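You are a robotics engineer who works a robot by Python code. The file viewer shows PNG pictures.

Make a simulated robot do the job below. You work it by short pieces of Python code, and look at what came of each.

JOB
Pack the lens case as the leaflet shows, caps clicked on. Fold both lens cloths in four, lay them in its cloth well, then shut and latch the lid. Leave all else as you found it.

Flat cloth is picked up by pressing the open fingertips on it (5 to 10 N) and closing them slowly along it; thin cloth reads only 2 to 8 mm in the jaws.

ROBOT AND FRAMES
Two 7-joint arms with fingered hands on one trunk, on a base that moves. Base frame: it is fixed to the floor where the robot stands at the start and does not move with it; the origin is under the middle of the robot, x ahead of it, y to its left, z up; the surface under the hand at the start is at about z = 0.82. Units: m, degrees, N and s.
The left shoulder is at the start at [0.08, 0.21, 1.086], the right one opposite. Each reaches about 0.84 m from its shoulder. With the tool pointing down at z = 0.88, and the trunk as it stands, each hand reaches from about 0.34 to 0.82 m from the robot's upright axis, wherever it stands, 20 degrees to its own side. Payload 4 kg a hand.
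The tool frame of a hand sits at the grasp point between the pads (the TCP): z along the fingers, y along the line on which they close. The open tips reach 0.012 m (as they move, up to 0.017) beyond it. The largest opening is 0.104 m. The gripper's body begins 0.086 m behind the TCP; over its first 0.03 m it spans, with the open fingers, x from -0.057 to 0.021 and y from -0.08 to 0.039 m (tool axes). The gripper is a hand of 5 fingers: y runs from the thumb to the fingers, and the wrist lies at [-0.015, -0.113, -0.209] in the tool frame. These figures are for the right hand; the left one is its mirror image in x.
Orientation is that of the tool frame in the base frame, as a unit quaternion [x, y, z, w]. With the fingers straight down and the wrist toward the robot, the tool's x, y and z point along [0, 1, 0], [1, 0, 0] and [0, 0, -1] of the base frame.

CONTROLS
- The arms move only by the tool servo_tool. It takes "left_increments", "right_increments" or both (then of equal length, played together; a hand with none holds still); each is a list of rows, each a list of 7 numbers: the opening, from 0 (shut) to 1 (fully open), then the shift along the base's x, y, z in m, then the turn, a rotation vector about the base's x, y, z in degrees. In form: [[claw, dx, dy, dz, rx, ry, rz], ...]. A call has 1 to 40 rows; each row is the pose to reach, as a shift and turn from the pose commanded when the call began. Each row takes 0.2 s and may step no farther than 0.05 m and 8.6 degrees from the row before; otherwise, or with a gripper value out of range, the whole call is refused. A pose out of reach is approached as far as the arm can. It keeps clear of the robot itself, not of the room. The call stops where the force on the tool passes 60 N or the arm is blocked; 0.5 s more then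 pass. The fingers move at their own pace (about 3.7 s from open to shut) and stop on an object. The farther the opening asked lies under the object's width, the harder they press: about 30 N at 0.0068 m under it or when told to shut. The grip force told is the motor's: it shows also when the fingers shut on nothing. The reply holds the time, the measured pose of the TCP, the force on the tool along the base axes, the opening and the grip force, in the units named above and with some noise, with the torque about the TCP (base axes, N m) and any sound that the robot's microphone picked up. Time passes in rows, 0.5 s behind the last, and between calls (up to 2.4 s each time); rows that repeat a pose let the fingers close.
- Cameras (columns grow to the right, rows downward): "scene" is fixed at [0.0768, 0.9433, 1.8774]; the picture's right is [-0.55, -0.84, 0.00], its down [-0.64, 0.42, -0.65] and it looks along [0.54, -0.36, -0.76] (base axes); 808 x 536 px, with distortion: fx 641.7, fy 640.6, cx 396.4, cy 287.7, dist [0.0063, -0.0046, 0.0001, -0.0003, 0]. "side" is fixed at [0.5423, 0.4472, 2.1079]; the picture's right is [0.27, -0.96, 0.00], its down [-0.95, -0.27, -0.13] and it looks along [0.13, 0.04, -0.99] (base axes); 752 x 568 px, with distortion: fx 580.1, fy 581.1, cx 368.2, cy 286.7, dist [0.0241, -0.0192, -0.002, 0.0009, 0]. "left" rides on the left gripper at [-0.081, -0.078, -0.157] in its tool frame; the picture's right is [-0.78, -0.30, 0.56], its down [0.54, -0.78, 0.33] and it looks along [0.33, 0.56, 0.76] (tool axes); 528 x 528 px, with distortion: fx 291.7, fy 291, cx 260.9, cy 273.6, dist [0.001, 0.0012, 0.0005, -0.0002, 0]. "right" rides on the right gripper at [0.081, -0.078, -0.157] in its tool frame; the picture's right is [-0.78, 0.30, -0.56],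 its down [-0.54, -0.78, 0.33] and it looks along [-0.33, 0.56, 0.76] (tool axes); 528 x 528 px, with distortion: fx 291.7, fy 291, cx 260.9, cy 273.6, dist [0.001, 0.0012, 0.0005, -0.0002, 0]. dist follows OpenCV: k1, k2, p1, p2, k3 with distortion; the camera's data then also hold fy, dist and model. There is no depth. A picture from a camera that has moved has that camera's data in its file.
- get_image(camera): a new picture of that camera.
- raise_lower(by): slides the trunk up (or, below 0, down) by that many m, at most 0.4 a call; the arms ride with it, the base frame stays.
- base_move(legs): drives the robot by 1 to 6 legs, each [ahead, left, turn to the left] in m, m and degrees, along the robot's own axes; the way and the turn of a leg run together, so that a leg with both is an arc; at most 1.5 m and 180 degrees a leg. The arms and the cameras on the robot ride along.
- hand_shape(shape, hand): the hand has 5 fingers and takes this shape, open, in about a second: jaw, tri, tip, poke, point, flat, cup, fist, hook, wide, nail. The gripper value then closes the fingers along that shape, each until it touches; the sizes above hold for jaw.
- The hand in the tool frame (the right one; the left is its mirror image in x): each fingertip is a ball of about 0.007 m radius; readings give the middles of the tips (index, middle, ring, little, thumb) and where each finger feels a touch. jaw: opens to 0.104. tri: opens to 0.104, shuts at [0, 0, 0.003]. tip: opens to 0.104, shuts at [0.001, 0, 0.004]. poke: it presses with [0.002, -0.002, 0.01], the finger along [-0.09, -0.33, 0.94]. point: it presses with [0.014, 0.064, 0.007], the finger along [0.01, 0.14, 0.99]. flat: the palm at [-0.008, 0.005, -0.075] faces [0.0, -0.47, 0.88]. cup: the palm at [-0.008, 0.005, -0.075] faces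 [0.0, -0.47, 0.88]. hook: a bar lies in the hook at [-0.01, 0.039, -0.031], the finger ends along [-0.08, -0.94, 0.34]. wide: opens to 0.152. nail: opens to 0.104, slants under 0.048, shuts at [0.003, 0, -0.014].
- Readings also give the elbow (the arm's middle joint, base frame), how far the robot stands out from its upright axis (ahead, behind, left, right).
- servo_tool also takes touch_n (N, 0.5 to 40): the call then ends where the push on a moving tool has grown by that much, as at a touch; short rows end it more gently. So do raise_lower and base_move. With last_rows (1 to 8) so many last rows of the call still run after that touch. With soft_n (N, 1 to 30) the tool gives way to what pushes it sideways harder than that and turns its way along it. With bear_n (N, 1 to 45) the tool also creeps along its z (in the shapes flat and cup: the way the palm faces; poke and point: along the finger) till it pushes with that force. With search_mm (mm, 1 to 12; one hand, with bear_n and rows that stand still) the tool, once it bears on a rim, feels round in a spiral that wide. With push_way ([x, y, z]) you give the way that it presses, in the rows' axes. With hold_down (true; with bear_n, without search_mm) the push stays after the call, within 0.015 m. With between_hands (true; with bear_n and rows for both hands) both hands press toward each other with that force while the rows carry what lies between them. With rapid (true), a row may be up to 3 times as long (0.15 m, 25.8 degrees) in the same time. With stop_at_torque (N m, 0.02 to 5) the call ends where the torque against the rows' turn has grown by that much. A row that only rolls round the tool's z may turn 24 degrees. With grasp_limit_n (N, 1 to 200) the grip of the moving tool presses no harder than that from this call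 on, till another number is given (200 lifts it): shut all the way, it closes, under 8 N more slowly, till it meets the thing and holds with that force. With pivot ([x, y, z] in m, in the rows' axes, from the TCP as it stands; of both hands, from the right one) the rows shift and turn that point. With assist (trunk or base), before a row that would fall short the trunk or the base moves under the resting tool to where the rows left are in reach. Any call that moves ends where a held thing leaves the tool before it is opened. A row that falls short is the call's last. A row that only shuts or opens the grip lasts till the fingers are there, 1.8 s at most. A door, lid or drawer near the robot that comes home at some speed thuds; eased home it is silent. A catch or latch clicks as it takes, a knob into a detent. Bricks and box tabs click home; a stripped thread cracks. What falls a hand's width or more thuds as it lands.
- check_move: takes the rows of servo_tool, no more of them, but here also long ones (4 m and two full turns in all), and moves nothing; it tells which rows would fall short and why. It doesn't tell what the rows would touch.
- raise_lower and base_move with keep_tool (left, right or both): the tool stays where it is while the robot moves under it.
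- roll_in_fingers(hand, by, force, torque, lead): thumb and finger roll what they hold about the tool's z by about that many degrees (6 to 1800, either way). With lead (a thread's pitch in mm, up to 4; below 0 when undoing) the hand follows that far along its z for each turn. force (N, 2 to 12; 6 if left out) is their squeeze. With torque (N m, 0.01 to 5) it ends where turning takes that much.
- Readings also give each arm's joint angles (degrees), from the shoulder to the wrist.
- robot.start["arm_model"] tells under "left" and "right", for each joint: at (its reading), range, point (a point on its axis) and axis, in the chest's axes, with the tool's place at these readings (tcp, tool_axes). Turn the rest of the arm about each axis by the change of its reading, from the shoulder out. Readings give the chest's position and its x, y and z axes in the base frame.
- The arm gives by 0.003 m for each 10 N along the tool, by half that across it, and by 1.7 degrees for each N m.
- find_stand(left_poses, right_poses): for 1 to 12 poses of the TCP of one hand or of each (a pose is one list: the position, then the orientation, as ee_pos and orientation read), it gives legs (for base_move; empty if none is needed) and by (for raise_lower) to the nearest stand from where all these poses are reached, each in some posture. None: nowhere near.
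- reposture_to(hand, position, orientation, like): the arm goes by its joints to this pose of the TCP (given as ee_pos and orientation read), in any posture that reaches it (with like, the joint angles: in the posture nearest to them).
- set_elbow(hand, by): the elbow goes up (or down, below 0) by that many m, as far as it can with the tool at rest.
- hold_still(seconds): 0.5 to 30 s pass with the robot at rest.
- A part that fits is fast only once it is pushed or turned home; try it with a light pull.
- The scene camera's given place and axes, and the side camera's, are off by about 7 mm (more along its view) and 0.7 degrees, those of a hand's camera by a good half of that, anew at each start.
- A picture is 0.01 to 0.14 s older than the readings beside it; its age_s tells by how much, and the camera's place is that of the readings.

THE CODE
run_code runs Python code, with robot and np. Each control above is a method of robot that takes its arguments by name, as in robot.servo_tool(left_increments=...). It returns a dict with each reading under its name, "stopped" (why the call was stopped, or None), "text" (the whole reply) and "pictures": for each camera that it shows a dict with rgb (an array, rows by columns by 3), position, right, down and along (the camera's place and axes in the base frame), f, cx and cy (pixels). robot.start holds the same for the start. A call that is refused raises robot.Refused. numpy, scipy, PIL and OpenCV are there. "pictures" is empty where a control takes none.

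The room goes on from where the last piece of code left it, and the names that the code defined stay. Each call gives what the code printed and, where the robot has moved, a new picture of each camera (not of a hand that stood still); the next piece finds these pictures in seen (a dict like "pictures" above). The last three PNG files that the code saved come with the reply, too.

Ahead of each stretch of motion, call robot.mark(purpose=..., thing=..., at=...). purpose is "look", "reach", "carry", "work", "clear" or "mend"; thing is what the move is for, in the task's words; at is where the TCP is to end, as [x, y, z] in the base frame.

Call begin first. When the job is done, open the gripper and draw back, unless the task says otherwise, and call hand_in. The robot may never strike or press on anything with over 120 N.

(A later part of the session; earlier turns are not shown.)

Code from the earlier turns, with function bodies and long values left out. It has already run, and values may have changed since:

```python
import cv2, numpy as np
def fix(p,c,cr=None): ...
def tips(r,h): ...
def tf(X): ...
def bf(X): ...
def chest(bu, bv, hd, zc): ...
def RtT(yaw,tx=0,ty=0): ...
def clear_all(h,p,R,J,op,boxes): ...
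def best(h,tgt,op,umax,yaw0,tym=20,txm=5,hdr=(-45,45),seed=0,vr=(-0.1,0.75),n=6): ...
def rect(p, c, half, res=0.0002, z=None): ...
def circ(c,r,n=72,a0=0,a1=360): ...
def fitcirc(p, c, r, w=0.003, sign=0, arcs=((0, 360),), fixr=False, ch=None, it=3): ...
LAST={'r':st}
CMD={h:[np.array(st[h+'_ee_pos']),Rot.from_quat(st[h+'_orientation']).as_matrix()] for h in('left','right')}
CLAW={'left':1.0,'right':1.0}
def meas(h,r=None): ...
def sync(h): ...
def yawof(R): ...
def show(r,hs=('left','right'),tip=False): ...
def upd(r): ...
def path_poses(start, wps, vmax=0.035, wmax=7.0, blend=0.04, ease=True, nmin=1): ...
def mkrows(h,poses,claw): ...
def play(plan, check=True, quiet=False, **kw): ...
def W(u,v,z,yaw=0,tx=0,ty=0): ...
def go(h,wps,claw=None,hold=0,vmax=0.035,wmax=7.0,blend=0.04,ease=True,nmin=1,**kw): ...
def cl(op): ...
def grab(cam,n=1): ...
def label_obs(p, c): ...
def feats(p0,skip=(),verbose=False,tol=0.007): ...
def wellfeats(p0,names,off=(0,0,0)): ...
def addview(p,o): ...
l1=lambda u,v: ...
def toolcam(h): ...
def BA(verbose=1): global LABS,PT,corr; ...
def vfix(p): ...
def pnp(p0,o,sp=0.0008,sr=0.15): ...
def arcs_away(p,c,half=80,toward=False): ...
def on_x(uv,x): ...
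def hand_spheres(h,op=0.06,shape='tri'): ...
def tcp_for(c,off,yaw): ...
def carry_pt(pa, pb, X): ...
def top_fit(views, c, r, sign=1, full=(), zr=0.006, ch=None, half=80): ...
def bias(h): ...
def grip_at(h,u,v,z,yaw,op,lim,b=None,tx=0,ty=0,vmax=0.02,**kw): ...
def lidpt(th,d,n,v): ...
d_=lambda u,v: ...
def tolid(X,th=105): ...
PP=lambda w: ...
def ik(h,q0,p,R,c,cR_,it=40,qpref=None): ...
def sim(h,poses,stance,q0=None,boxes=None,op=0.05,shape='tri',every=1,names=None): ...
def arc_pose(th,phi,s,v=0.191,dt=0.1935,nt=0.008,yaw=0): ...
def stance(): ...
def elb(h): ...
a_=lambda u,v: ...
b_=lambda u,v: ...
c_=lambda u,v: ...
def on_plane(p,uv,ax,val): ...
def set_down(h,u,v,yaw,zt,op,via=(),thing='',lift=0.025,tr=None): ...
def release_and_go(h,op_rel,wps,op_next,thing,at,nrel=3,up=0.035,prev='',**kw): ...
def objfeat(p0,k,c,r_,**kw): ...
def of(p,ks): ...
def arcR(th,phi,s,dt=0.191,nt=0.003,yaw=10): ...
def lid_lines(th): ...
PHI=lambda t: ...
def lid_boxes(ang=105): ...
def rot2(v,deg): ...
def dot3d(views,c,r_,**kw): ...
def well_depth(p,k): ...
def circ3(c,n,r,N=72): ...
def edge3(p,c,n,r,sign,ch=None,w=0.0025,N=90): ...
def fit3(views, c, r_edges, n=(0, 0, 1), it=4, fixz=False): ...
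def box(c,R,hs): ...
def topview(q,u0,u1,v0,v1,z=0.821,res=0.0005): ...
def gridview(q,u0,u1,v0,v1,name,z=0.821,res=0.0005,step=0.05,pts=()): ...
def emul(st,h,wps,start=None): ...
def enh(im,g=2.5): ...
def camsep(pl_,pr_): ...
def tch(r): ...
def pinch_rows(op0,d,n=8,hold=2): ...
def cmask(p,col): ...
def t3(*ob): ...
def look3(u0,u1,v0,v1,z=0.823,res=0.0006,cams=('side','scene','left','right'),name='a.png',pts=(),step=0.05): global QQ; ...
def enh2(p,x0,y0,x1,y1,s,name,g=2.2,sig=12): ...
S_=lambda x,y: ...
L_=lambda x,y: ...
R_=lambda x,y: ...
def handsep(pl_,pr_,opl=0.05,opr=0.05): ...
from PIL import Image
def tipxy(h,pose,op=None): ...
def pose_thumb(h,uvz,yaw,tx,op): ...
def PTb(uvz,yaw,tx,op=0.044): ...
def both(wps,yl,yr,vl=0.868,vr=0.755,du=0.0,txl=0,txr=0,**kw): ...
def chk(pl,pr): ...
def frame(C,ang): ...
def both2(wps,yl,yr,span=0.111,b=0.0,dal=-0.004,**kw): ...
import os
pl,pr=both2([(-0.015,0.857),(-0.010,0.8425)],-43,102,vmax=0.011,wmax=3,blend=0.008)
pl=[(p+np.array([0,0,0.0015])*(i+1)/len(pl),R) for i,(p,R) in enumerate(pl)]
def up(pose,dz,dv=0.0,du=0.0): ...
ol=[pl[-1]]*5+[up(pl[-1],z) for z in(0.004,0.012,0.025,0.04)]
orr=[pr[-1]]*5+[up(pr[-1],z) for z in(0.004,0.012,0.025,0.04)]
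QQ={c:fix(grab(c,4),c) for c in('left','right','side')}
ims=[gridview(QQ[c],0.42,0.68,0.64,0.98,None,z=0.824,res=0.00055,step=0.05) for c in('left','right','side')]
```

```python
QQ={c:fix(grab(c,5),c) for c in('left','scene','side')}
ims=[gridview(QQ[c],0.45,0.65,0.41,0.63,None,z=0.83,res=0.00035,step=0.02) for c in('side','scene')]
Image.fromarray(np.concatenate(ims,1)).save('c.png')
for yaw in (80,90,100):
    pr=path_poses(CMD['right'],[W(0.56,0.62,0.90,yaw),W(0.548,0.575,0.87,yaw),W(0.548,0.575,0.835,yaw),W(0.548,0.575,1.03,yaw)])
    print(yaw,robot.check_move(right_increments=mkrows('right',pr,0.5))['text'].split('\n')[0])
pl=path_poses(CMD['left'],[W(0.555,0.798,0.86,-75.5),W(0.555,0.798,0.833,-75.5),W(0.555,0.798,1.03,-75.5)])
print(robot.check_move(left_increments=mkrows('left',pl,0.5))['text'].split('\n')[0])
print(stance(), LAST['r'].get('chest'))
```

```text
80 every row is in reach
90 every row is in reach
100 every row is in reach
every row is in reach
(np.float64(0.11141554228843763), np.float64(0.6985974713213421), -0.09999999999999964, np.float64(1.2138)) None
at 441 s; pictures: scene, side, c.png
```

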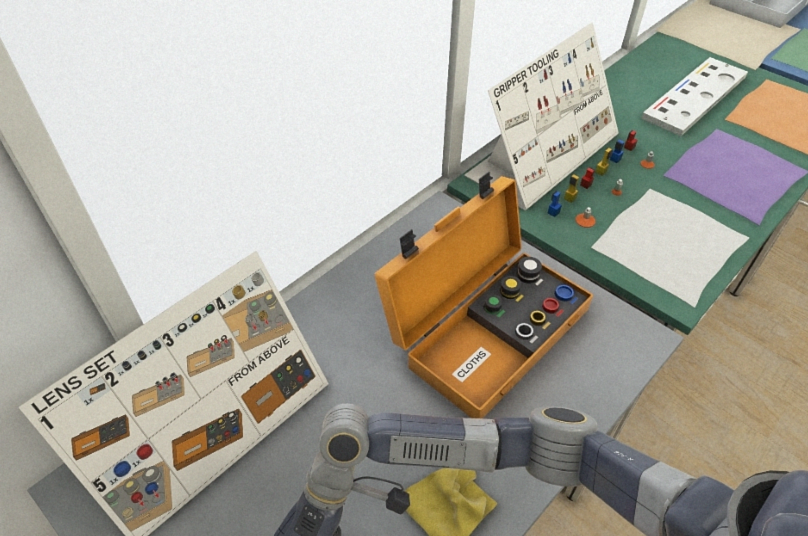

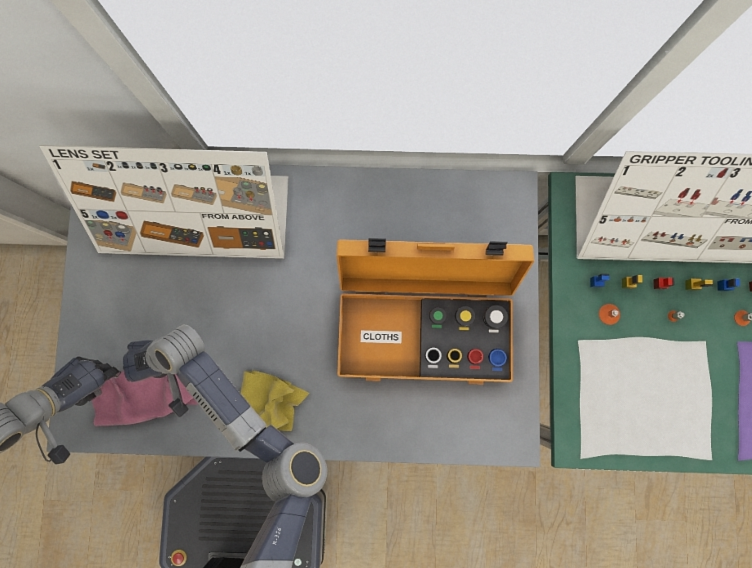

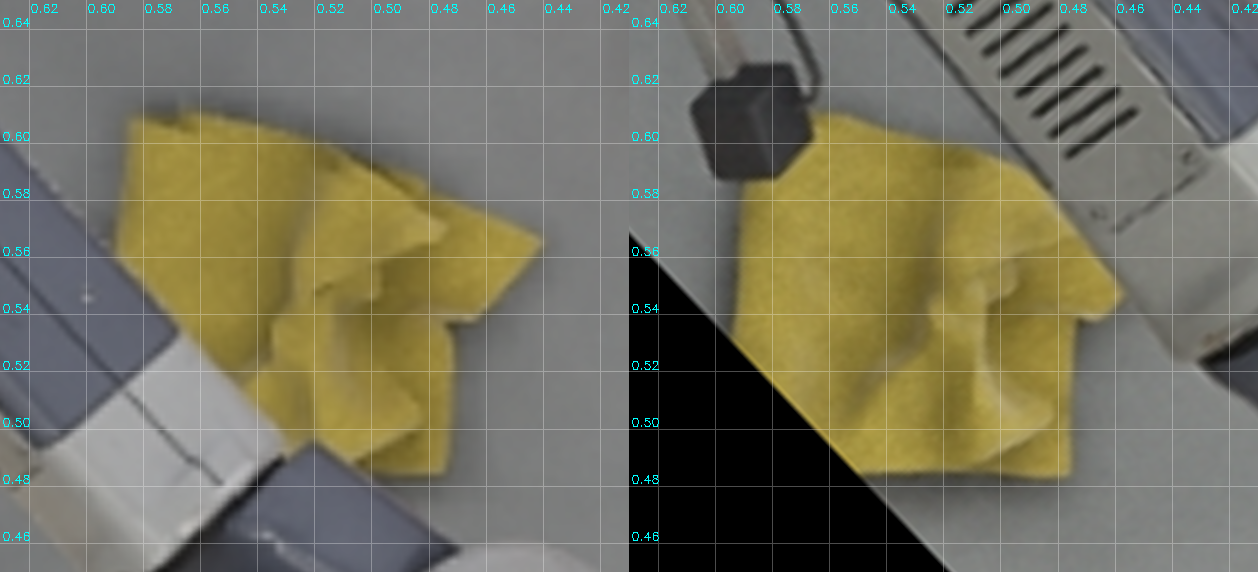

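```python
robot.mark(purpose='reach',thing='lens cloths',at=[float(x) for x in bf([0.555,0.798,0.85])])
pr=path_poses(CMD['right'],[W(0.575,0.66,0.895,94),W(0.549,0.575,0.885,88,0.6)],vmax=0.03,wmax=4)
pl=path_poses(CMD['left'],[W(0.560,0.815,0.875,-68),W(0.5545,0.7965,0.856,-75.5,0.4)],vmax=0.02,wmax=4.5,nmin=len(pr))
print(len(pl),len(pr),handsep(pl,pr,0.052,0.055),camsep(pl,pr))
r=play({'right':(pr,cl(0.055)),'left':(pl,cl(0.052))})
QQ={c:fix(grab(c,4),c) for c in('left','right','side','scene')}
pts=[tf(x)[:2] for x in tips(r,'left')[[0,4]]]; print(np.round([tf(x) for x in tips(r,'left')[[0,4]]],4))
ims=[gridview(QQ[c],0.45,0.67,0.65,0.95,None,z=0.824,res=0.0004,step=0.05,pts=pts) for c in('left','side')]
Image.fromarray(np.concatenate(ims,1)).save('c.png')
Image.fromarray(np.hstack([QQ['left']['rgb'],QQ['right']['rgb']])).resize((1900,950),Image.LANCZOS).save('b.png')
```

```text
9 8 0.018063755305581984 0.2302680744664616
t 443.4 stopped: None
  right uvz [0.5486 0.5741 0.8813] cmd [0.549 0.575 0.885] yaw 88.4 z [-0.001 -0.008 -1.   ] F [ 0.2  1.1 -2.3] T [0.06, 0.22, 0.23] open 0.0551 grip 0.1 q [47.4, 43.9, -66.9, 91.4, 73.6, -88.0, -58.0]
  left uvz [0.5546 0.7972 0.8508] cmd [0.5545 0.7965 0.856 ] yaw -75.6 z [-0.    0.01 -1.  ] F [-1.4 -0.1 -0.2] T [0.04, -0.05, 0.07] open 0.0498 grip 0.0 q [52.5, 63.1, -97.6, 93.9, 84.2, -54.6, -38.9]
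  | left joints allow a turn about the tool's z of: [150.0, -120.0]
  | right joints allow a turn about the tool's z of: [130.0, -140.0]
[[0.5627 0.7654 0.8455]
 [0.5464 0.8292 0.8484]]
at 443 s; pictures: scene, right, left, side, c.png, b.png
```

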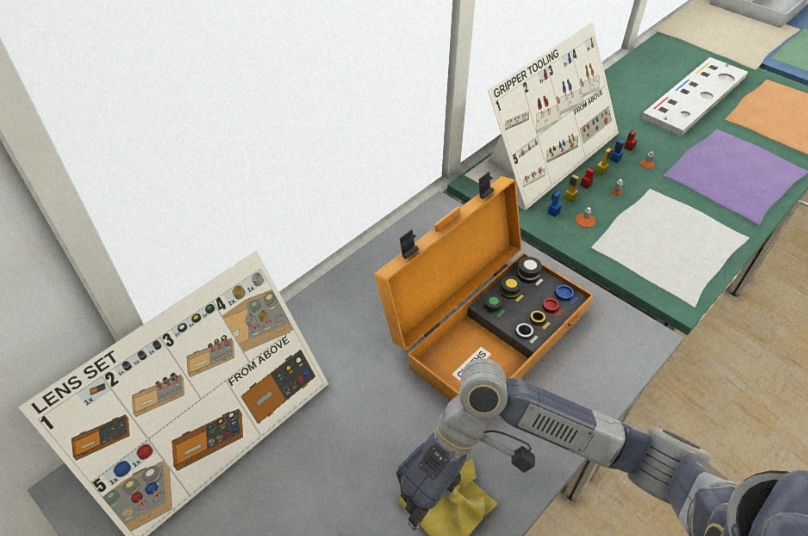

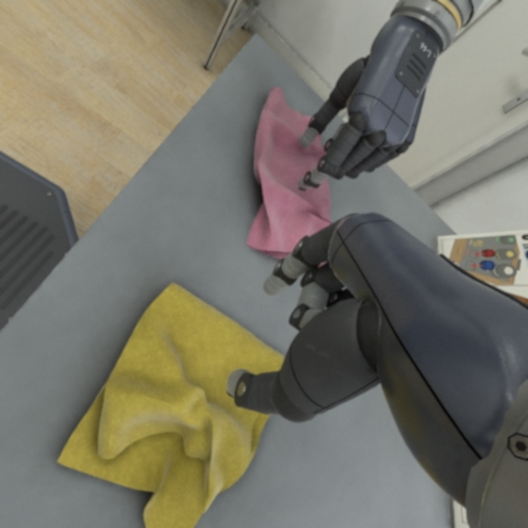

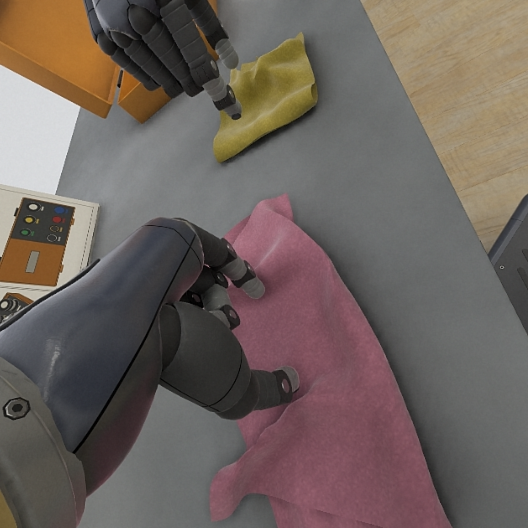

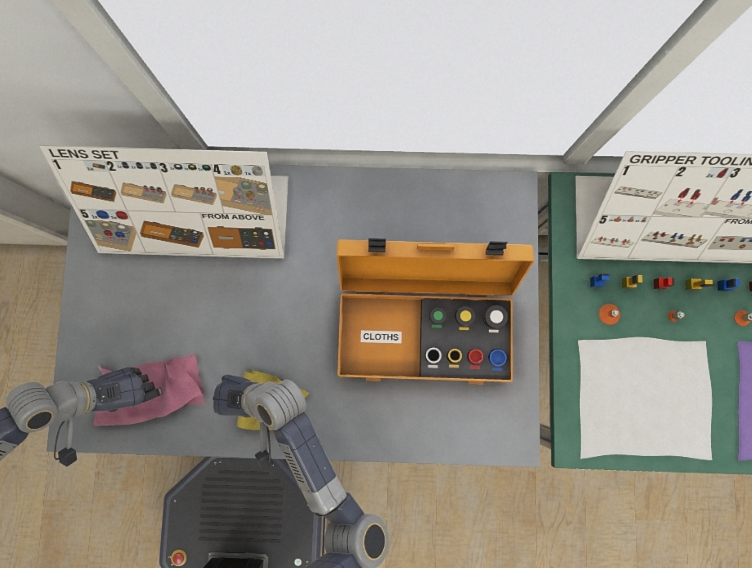

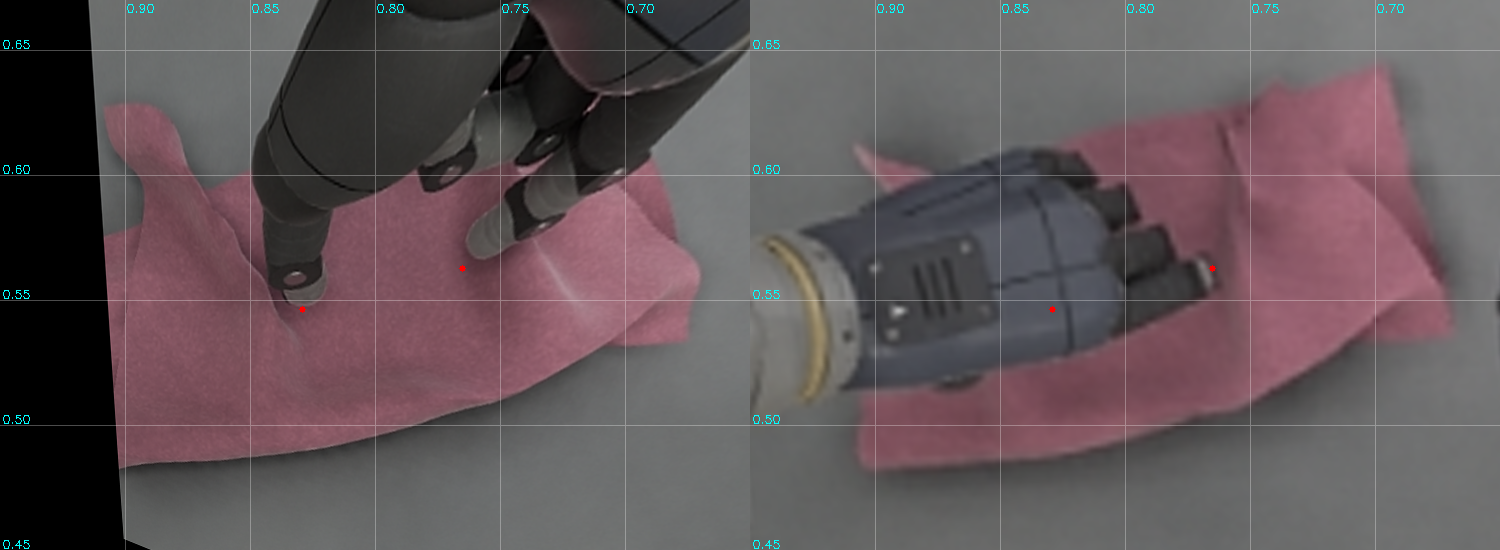

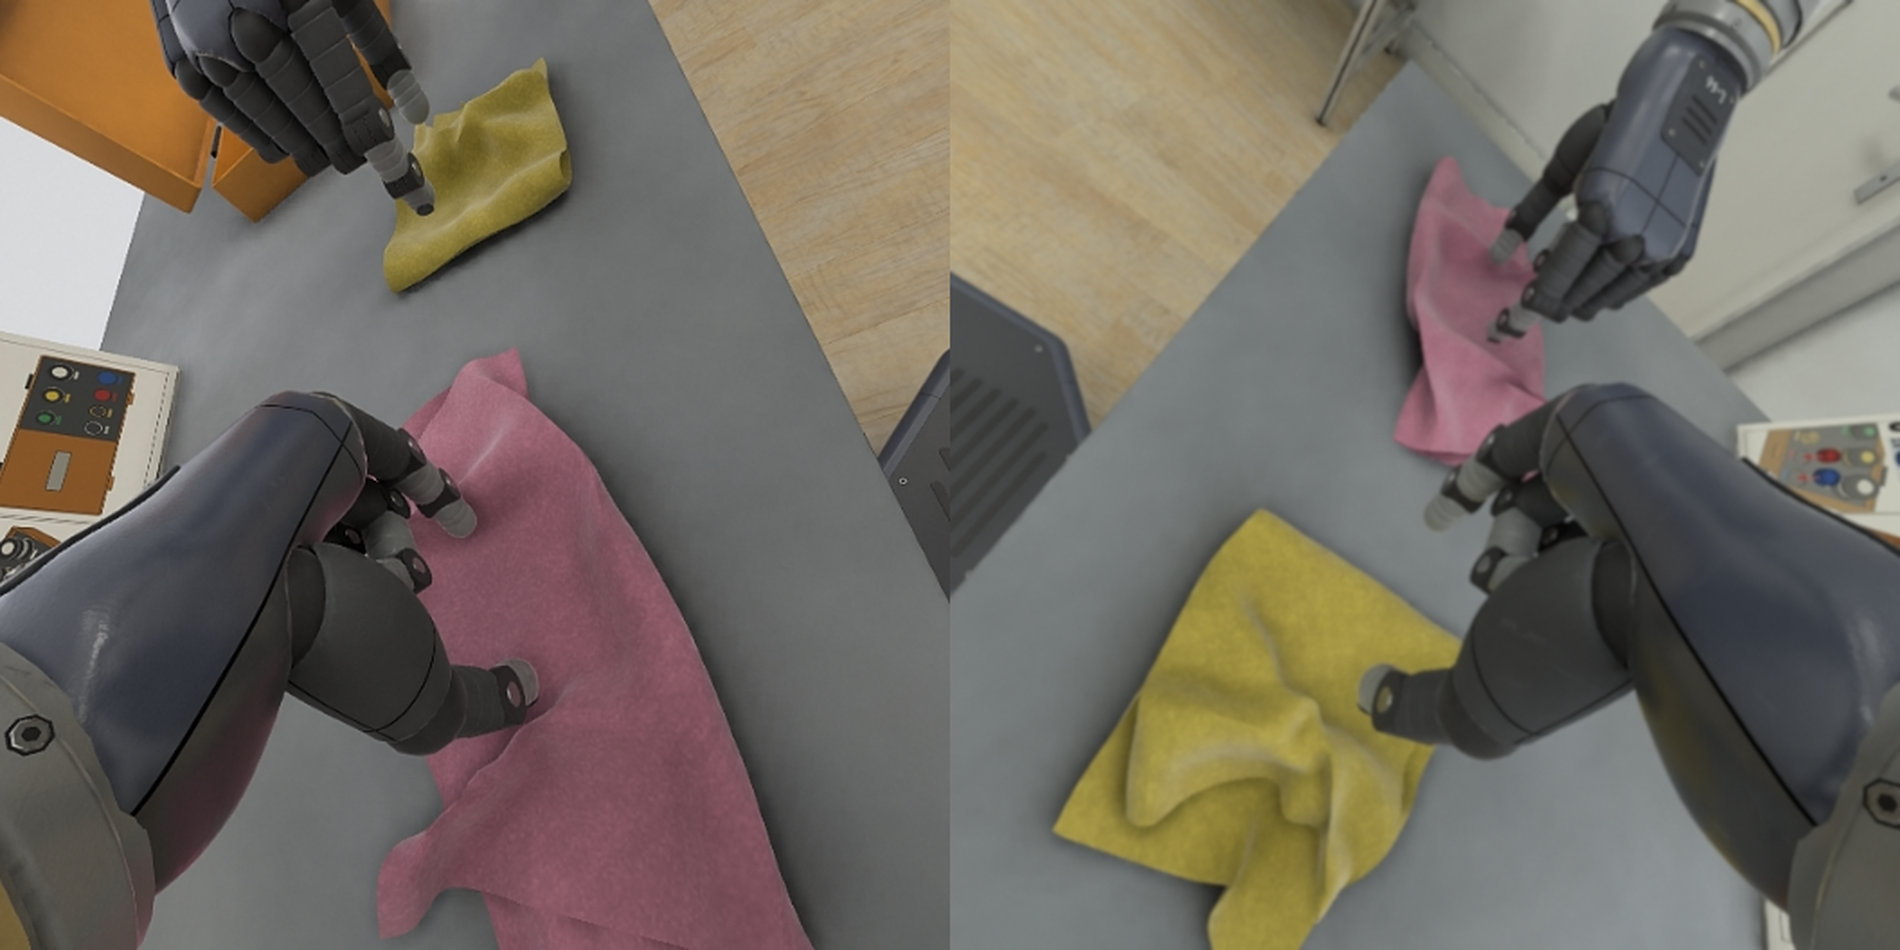

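```python
robot.mark(purpose='work',thing='pink lens cloth',at=[float(x) for x in bf([0.5545,0.797,0.833])])
sync('left')
ps=[W(0.5545,0.7972,z,-75.5,-0.1) for z in(0.845,0.840,0.837,0.835,0.835,0.835,0.835)]
r=play({'left':(ps,None)},bear_n=8)
print(np.round([tf(x) for x in tips(r,'left')[[0,4]]],4)); print([l for l in r['text'].split('\n') if 'touch' in l])
```

```text
t 445.3 stopped: None
  left uvz [0.5547 0.7963 0.8319] cmd [0.5547 0.7963 0.8319] yaw -75.6 z [ 0.    -0.006 -1.   ] F [-2.5  1.1  9.5] T [0.02, -0.22, 0.24] open 0.0513 grip 0.0 q [52.8, 60.2, -98.6, 91.4, 83.8, -53.1, -42.0]
  | left_mean force: [-2.19, -0.22, 10.32]
  | right_mean force: [-0.25, 0.59, -2.37]
  | left joints allow a turn about the tool's z of: [150.0, -130.0]
[[0.5627 0.7654 0.8275]
 [0.5457 0.8291 0.8288]]
[]
at 445 s; pictures: scene, left, side
```

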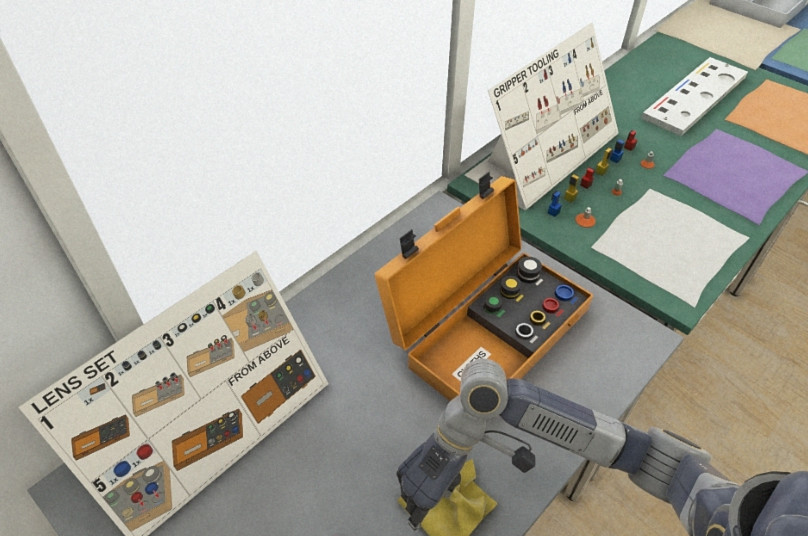

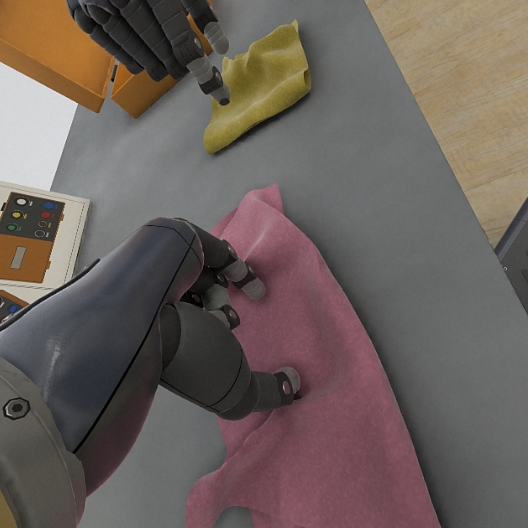

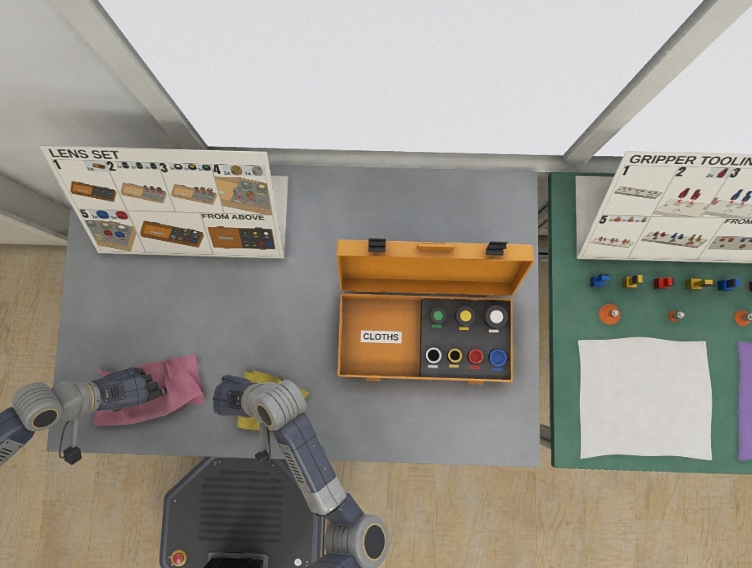

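```python
r=upd(robot.servo_tool(left_increments=[[0]*7]*3,bear_n=8,grasp_limit_n=13)); CLAW['left']=0; sync('left'); show(r,['left'])
print(np.round([tf(x) for x in tips(r,'left')[[0,4]]],4))
q1=fix(grab('left',3),'left')
r=go('left',[W(0.5547,0.7963,0.878,-75.5,0)],vmax=0.012)
print(np.round([tf(x) for x in tips(r,'left')[[0,4]]],4))
QQ={c:fix(grab(c,4),c) for c in('left','right','side')}
Image.fromarray(np.hstack([q1['rgb'],QQ['left']['rgb']])).resize((1900,950),Image.LANCZOS).save('b.png')
enh2(QQ['right'],220,70,380,280,5,'a.png',1.6)
```

```text
t 449.2 stopped: None
  left uvz [0.5546 0.7967 0.8322] cmd [0.5546 0.7967 0.8322] yaw -75.6 z [-0.002 -0.002 -1.   ] F [-2.4  1.9  9.4] T [0.14, -0.2, 0.07] open 0.0 grip 12.9 q [52.8, 60.2, -98.5, 91.5, 83.7, -53.4, -41.8]
  | left_mean force: [-2.36, 1.26, 8.83]
  | right_mean force: [-0.14, 0.55, -2.31]
  | left joints allow a turn about the tool's z of: [150.0, -130.0]
[[0.5531 0.7931 0.8275]
 [0.5526 0.8076 0.8291]]
t 451.1 stopped: None
  left uvz [0.5545 0.7963 0.8748] cmd [0.5547 0.7963 0.878 ] yaw -75.6 z [-0.002 -0.002 -1.   ] F [-2.3 -0.7 -0.4] T [0.15, -0.21, -0.01] open 0.0 grip 13.2 q [52.8, 64.0, -94.3, 95.9, 85.3, -57.6, -37.4]
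  | left joints allow a turn about the tool's z of: [150.0, -120.0]
[[0.553  0.7927 0.8701]
 [0.553  0.8062 0.8713]]
at 451 s; pictures: scene, left, side, b.png, a.png
```

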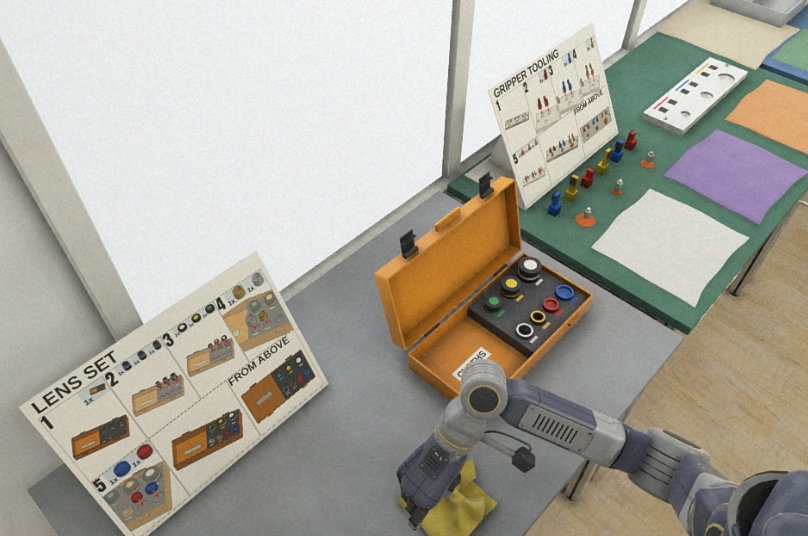

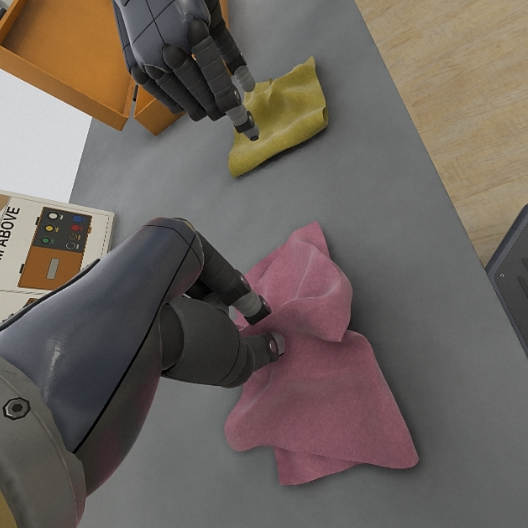

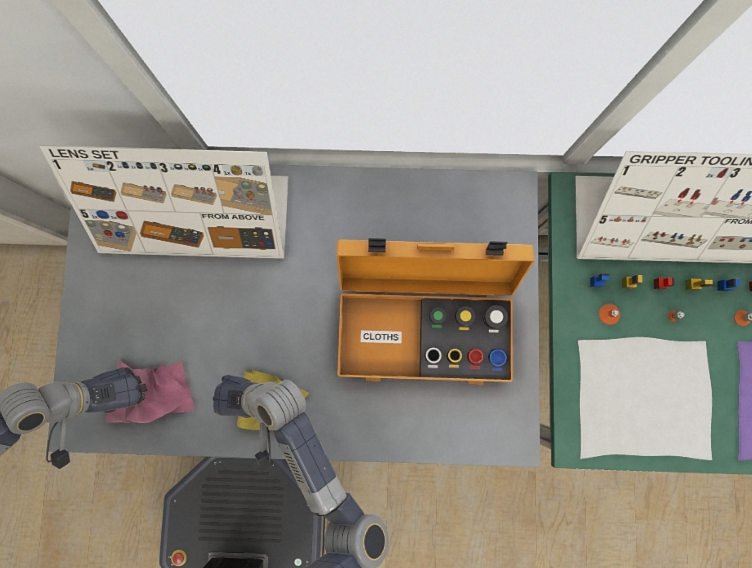

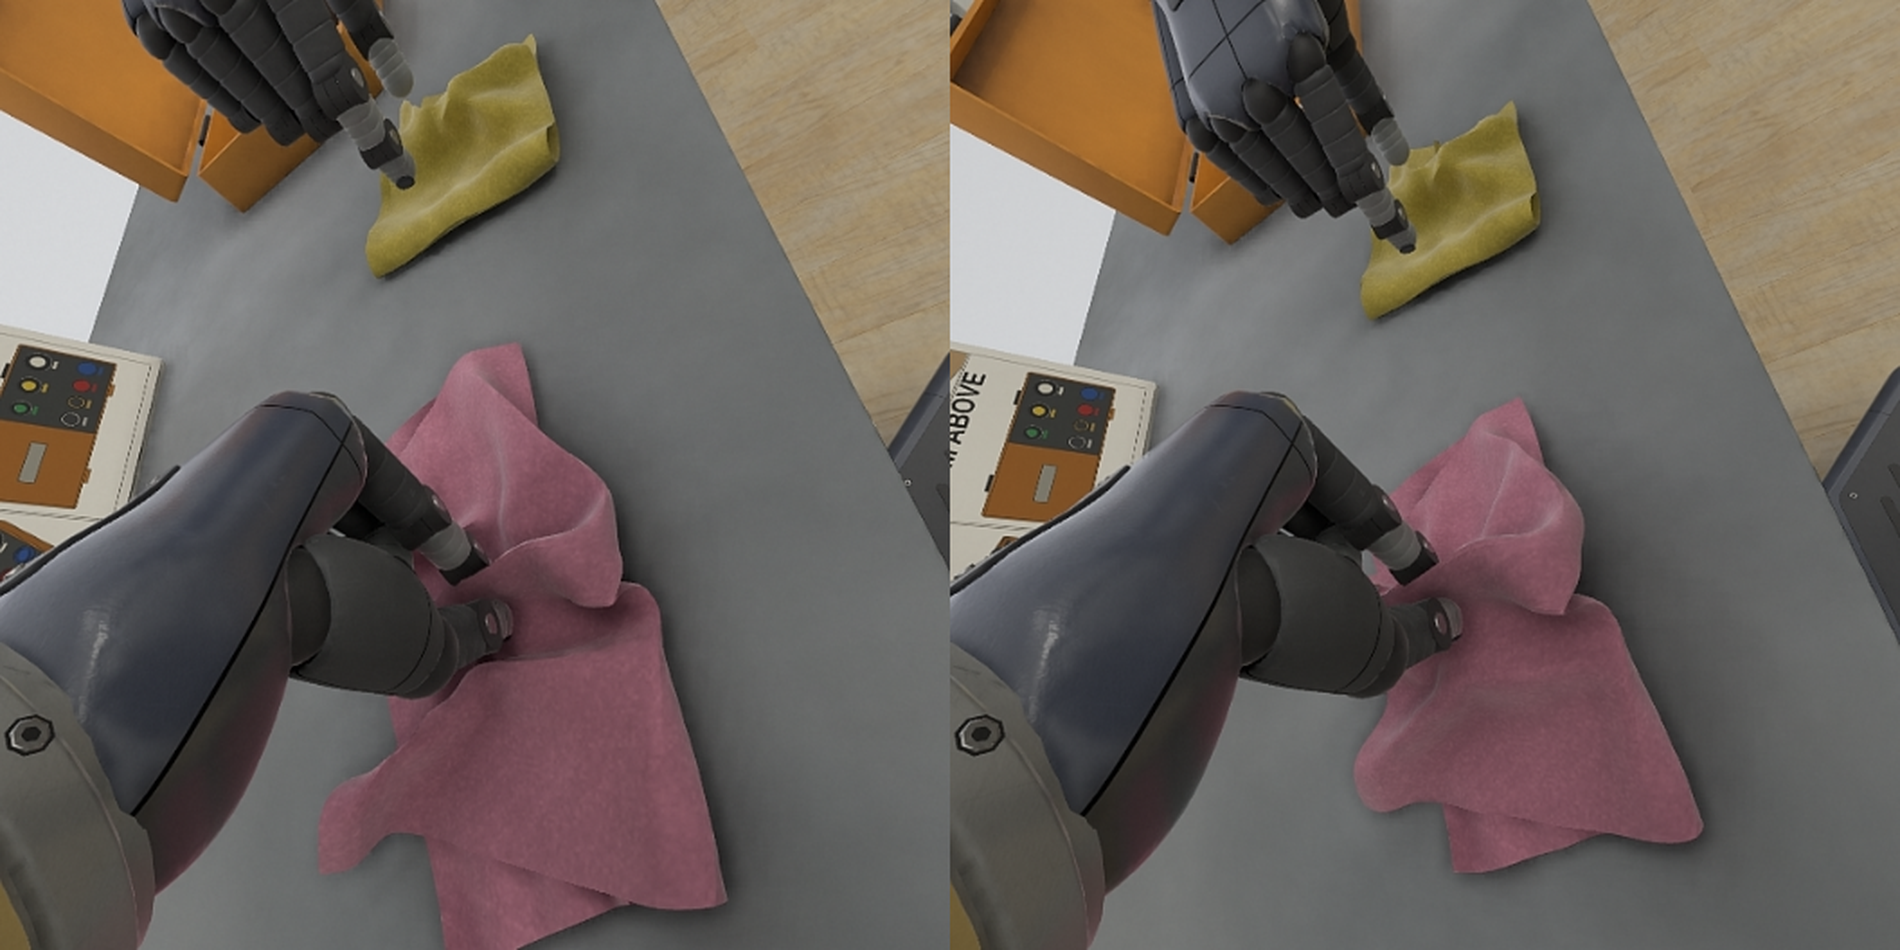

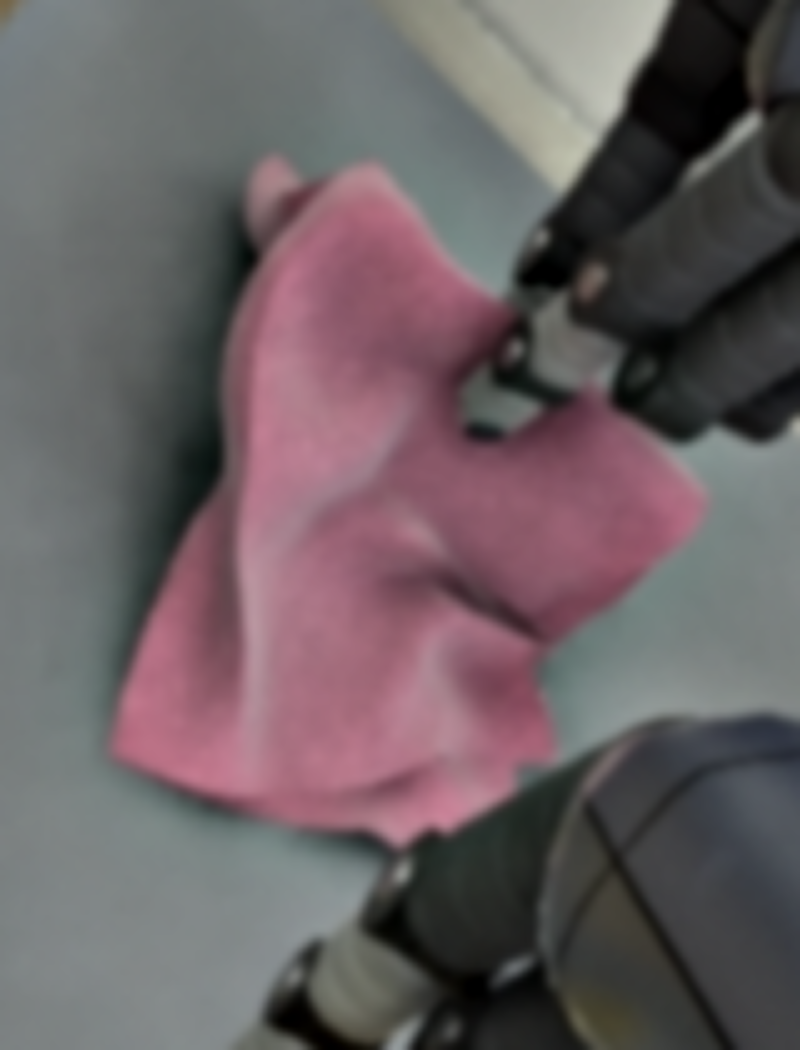

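```python
robot.mark(purpose='work',thing='pink lens cloth',at=[float(x) for x in bf([0.5547,0.7963,1.02])])
r=go('left',[W(0.5547,0.7963,1.02,-75.5,0)],vmax=0.025,hold=2)
QQ={c:fix(grab(c,4),c) for c in('left','right','side')}
Image.fromarray(np.hstack([QQ['left']['rgb'],QQ['right']['rgb']])).resize((1900,950),Image.LANCZOS).save('b.png')
```

```text
t 453.2 stopped: None
  left uvz [0.5547 0.7959 1.0169] cmd [0.5547 0.7963 1.02  ] yaw -75.5 z [-0.004 -0.    -1.   ] F [-1.7 -1.  -0.9] T [0.17, -0.2, 0.06] open 0.0 grip 12.9 q [49.9, 79.9, -78.4, 101.3, 98.4, -69.8, -26.8]
  | left_mean force: [-1.58, -1.04, -0.84]
  | right_mean force: [-0.3, 0.85, -1.87]
  | left joints allow a turn about the tool's z of: [150.0, -180.0]
at 454 s; pictures: scene, left, side, b.png
```

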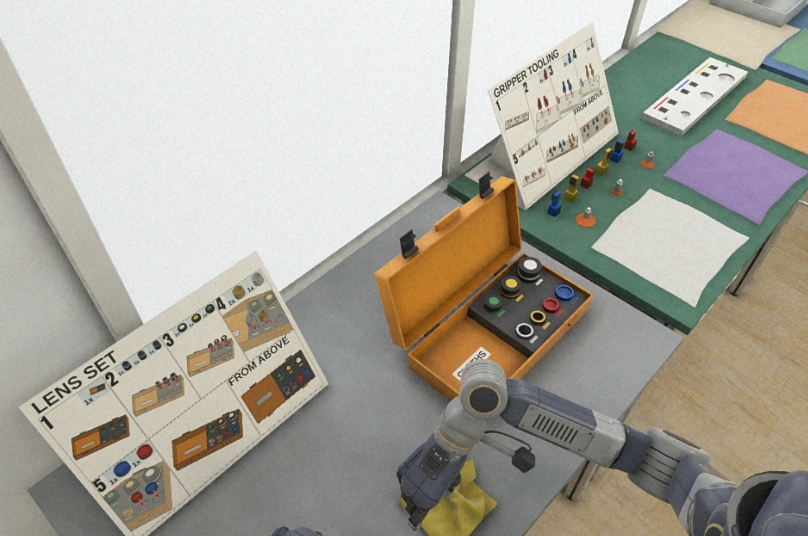

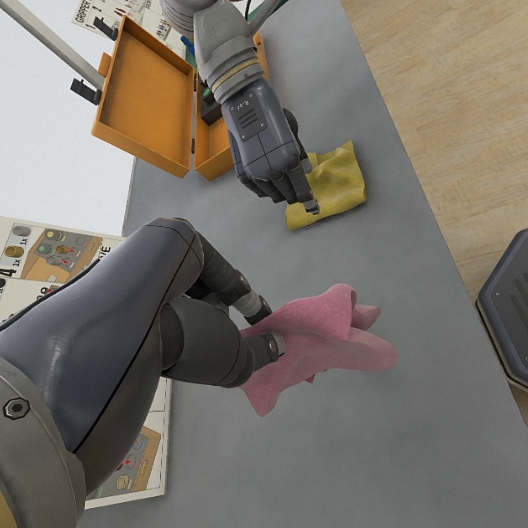

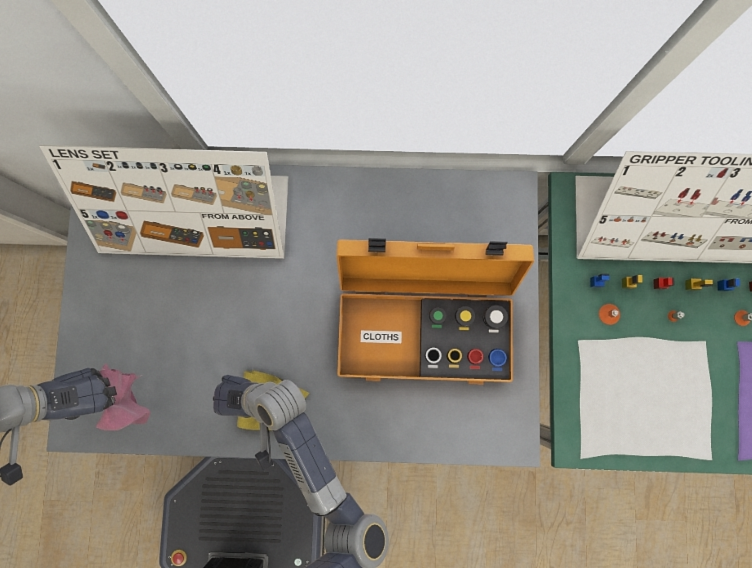

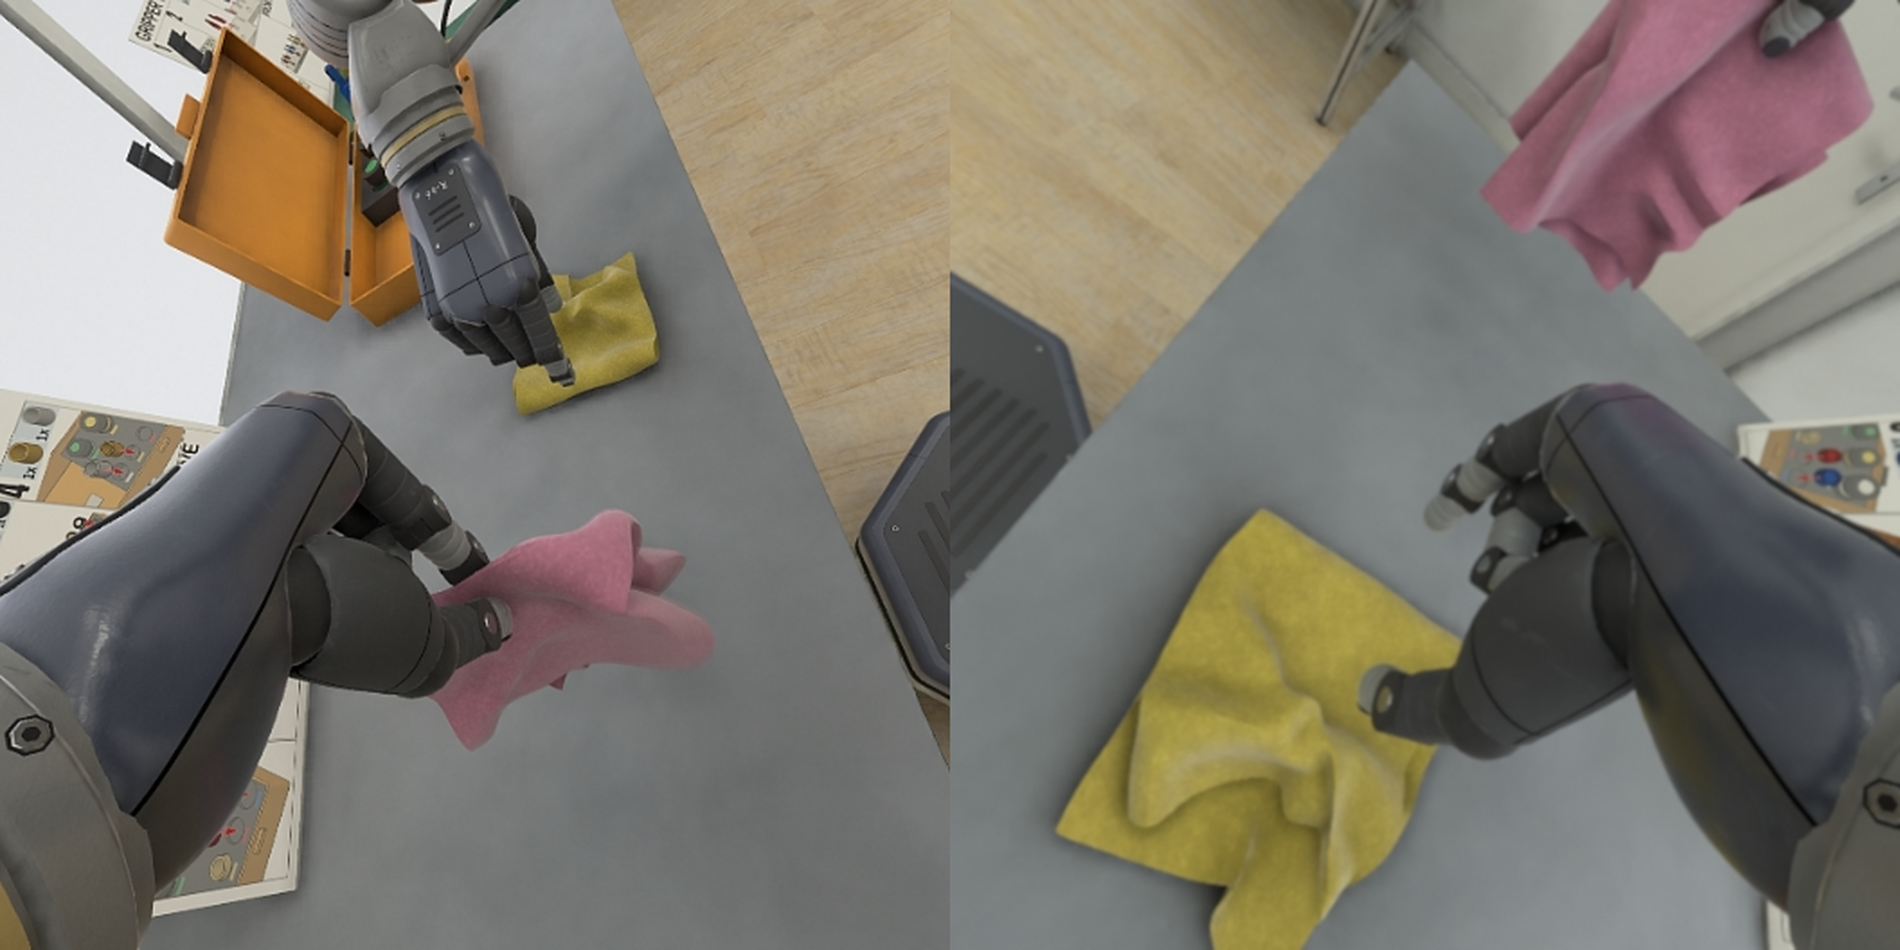

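```python
enh2(QQ['right'],280,0,528,180,5,'a.png',1.8)
enh2(QQ['side'],70,350,180,450,9,'b.png',1.6)
QQ['scene']=fix(grab('scene',4),'scene')
ims=[gridview(QQ[c],0.45,0.65,0.42,0.64,None,z=0.83,res=0.00035,step=0.02) for c in('right','left','side')]
Image.fromarray(np.concatenate(ims,1)).save('c.png')
```

```text
at 454 s; pictures: a.png, b.png, c.png
```

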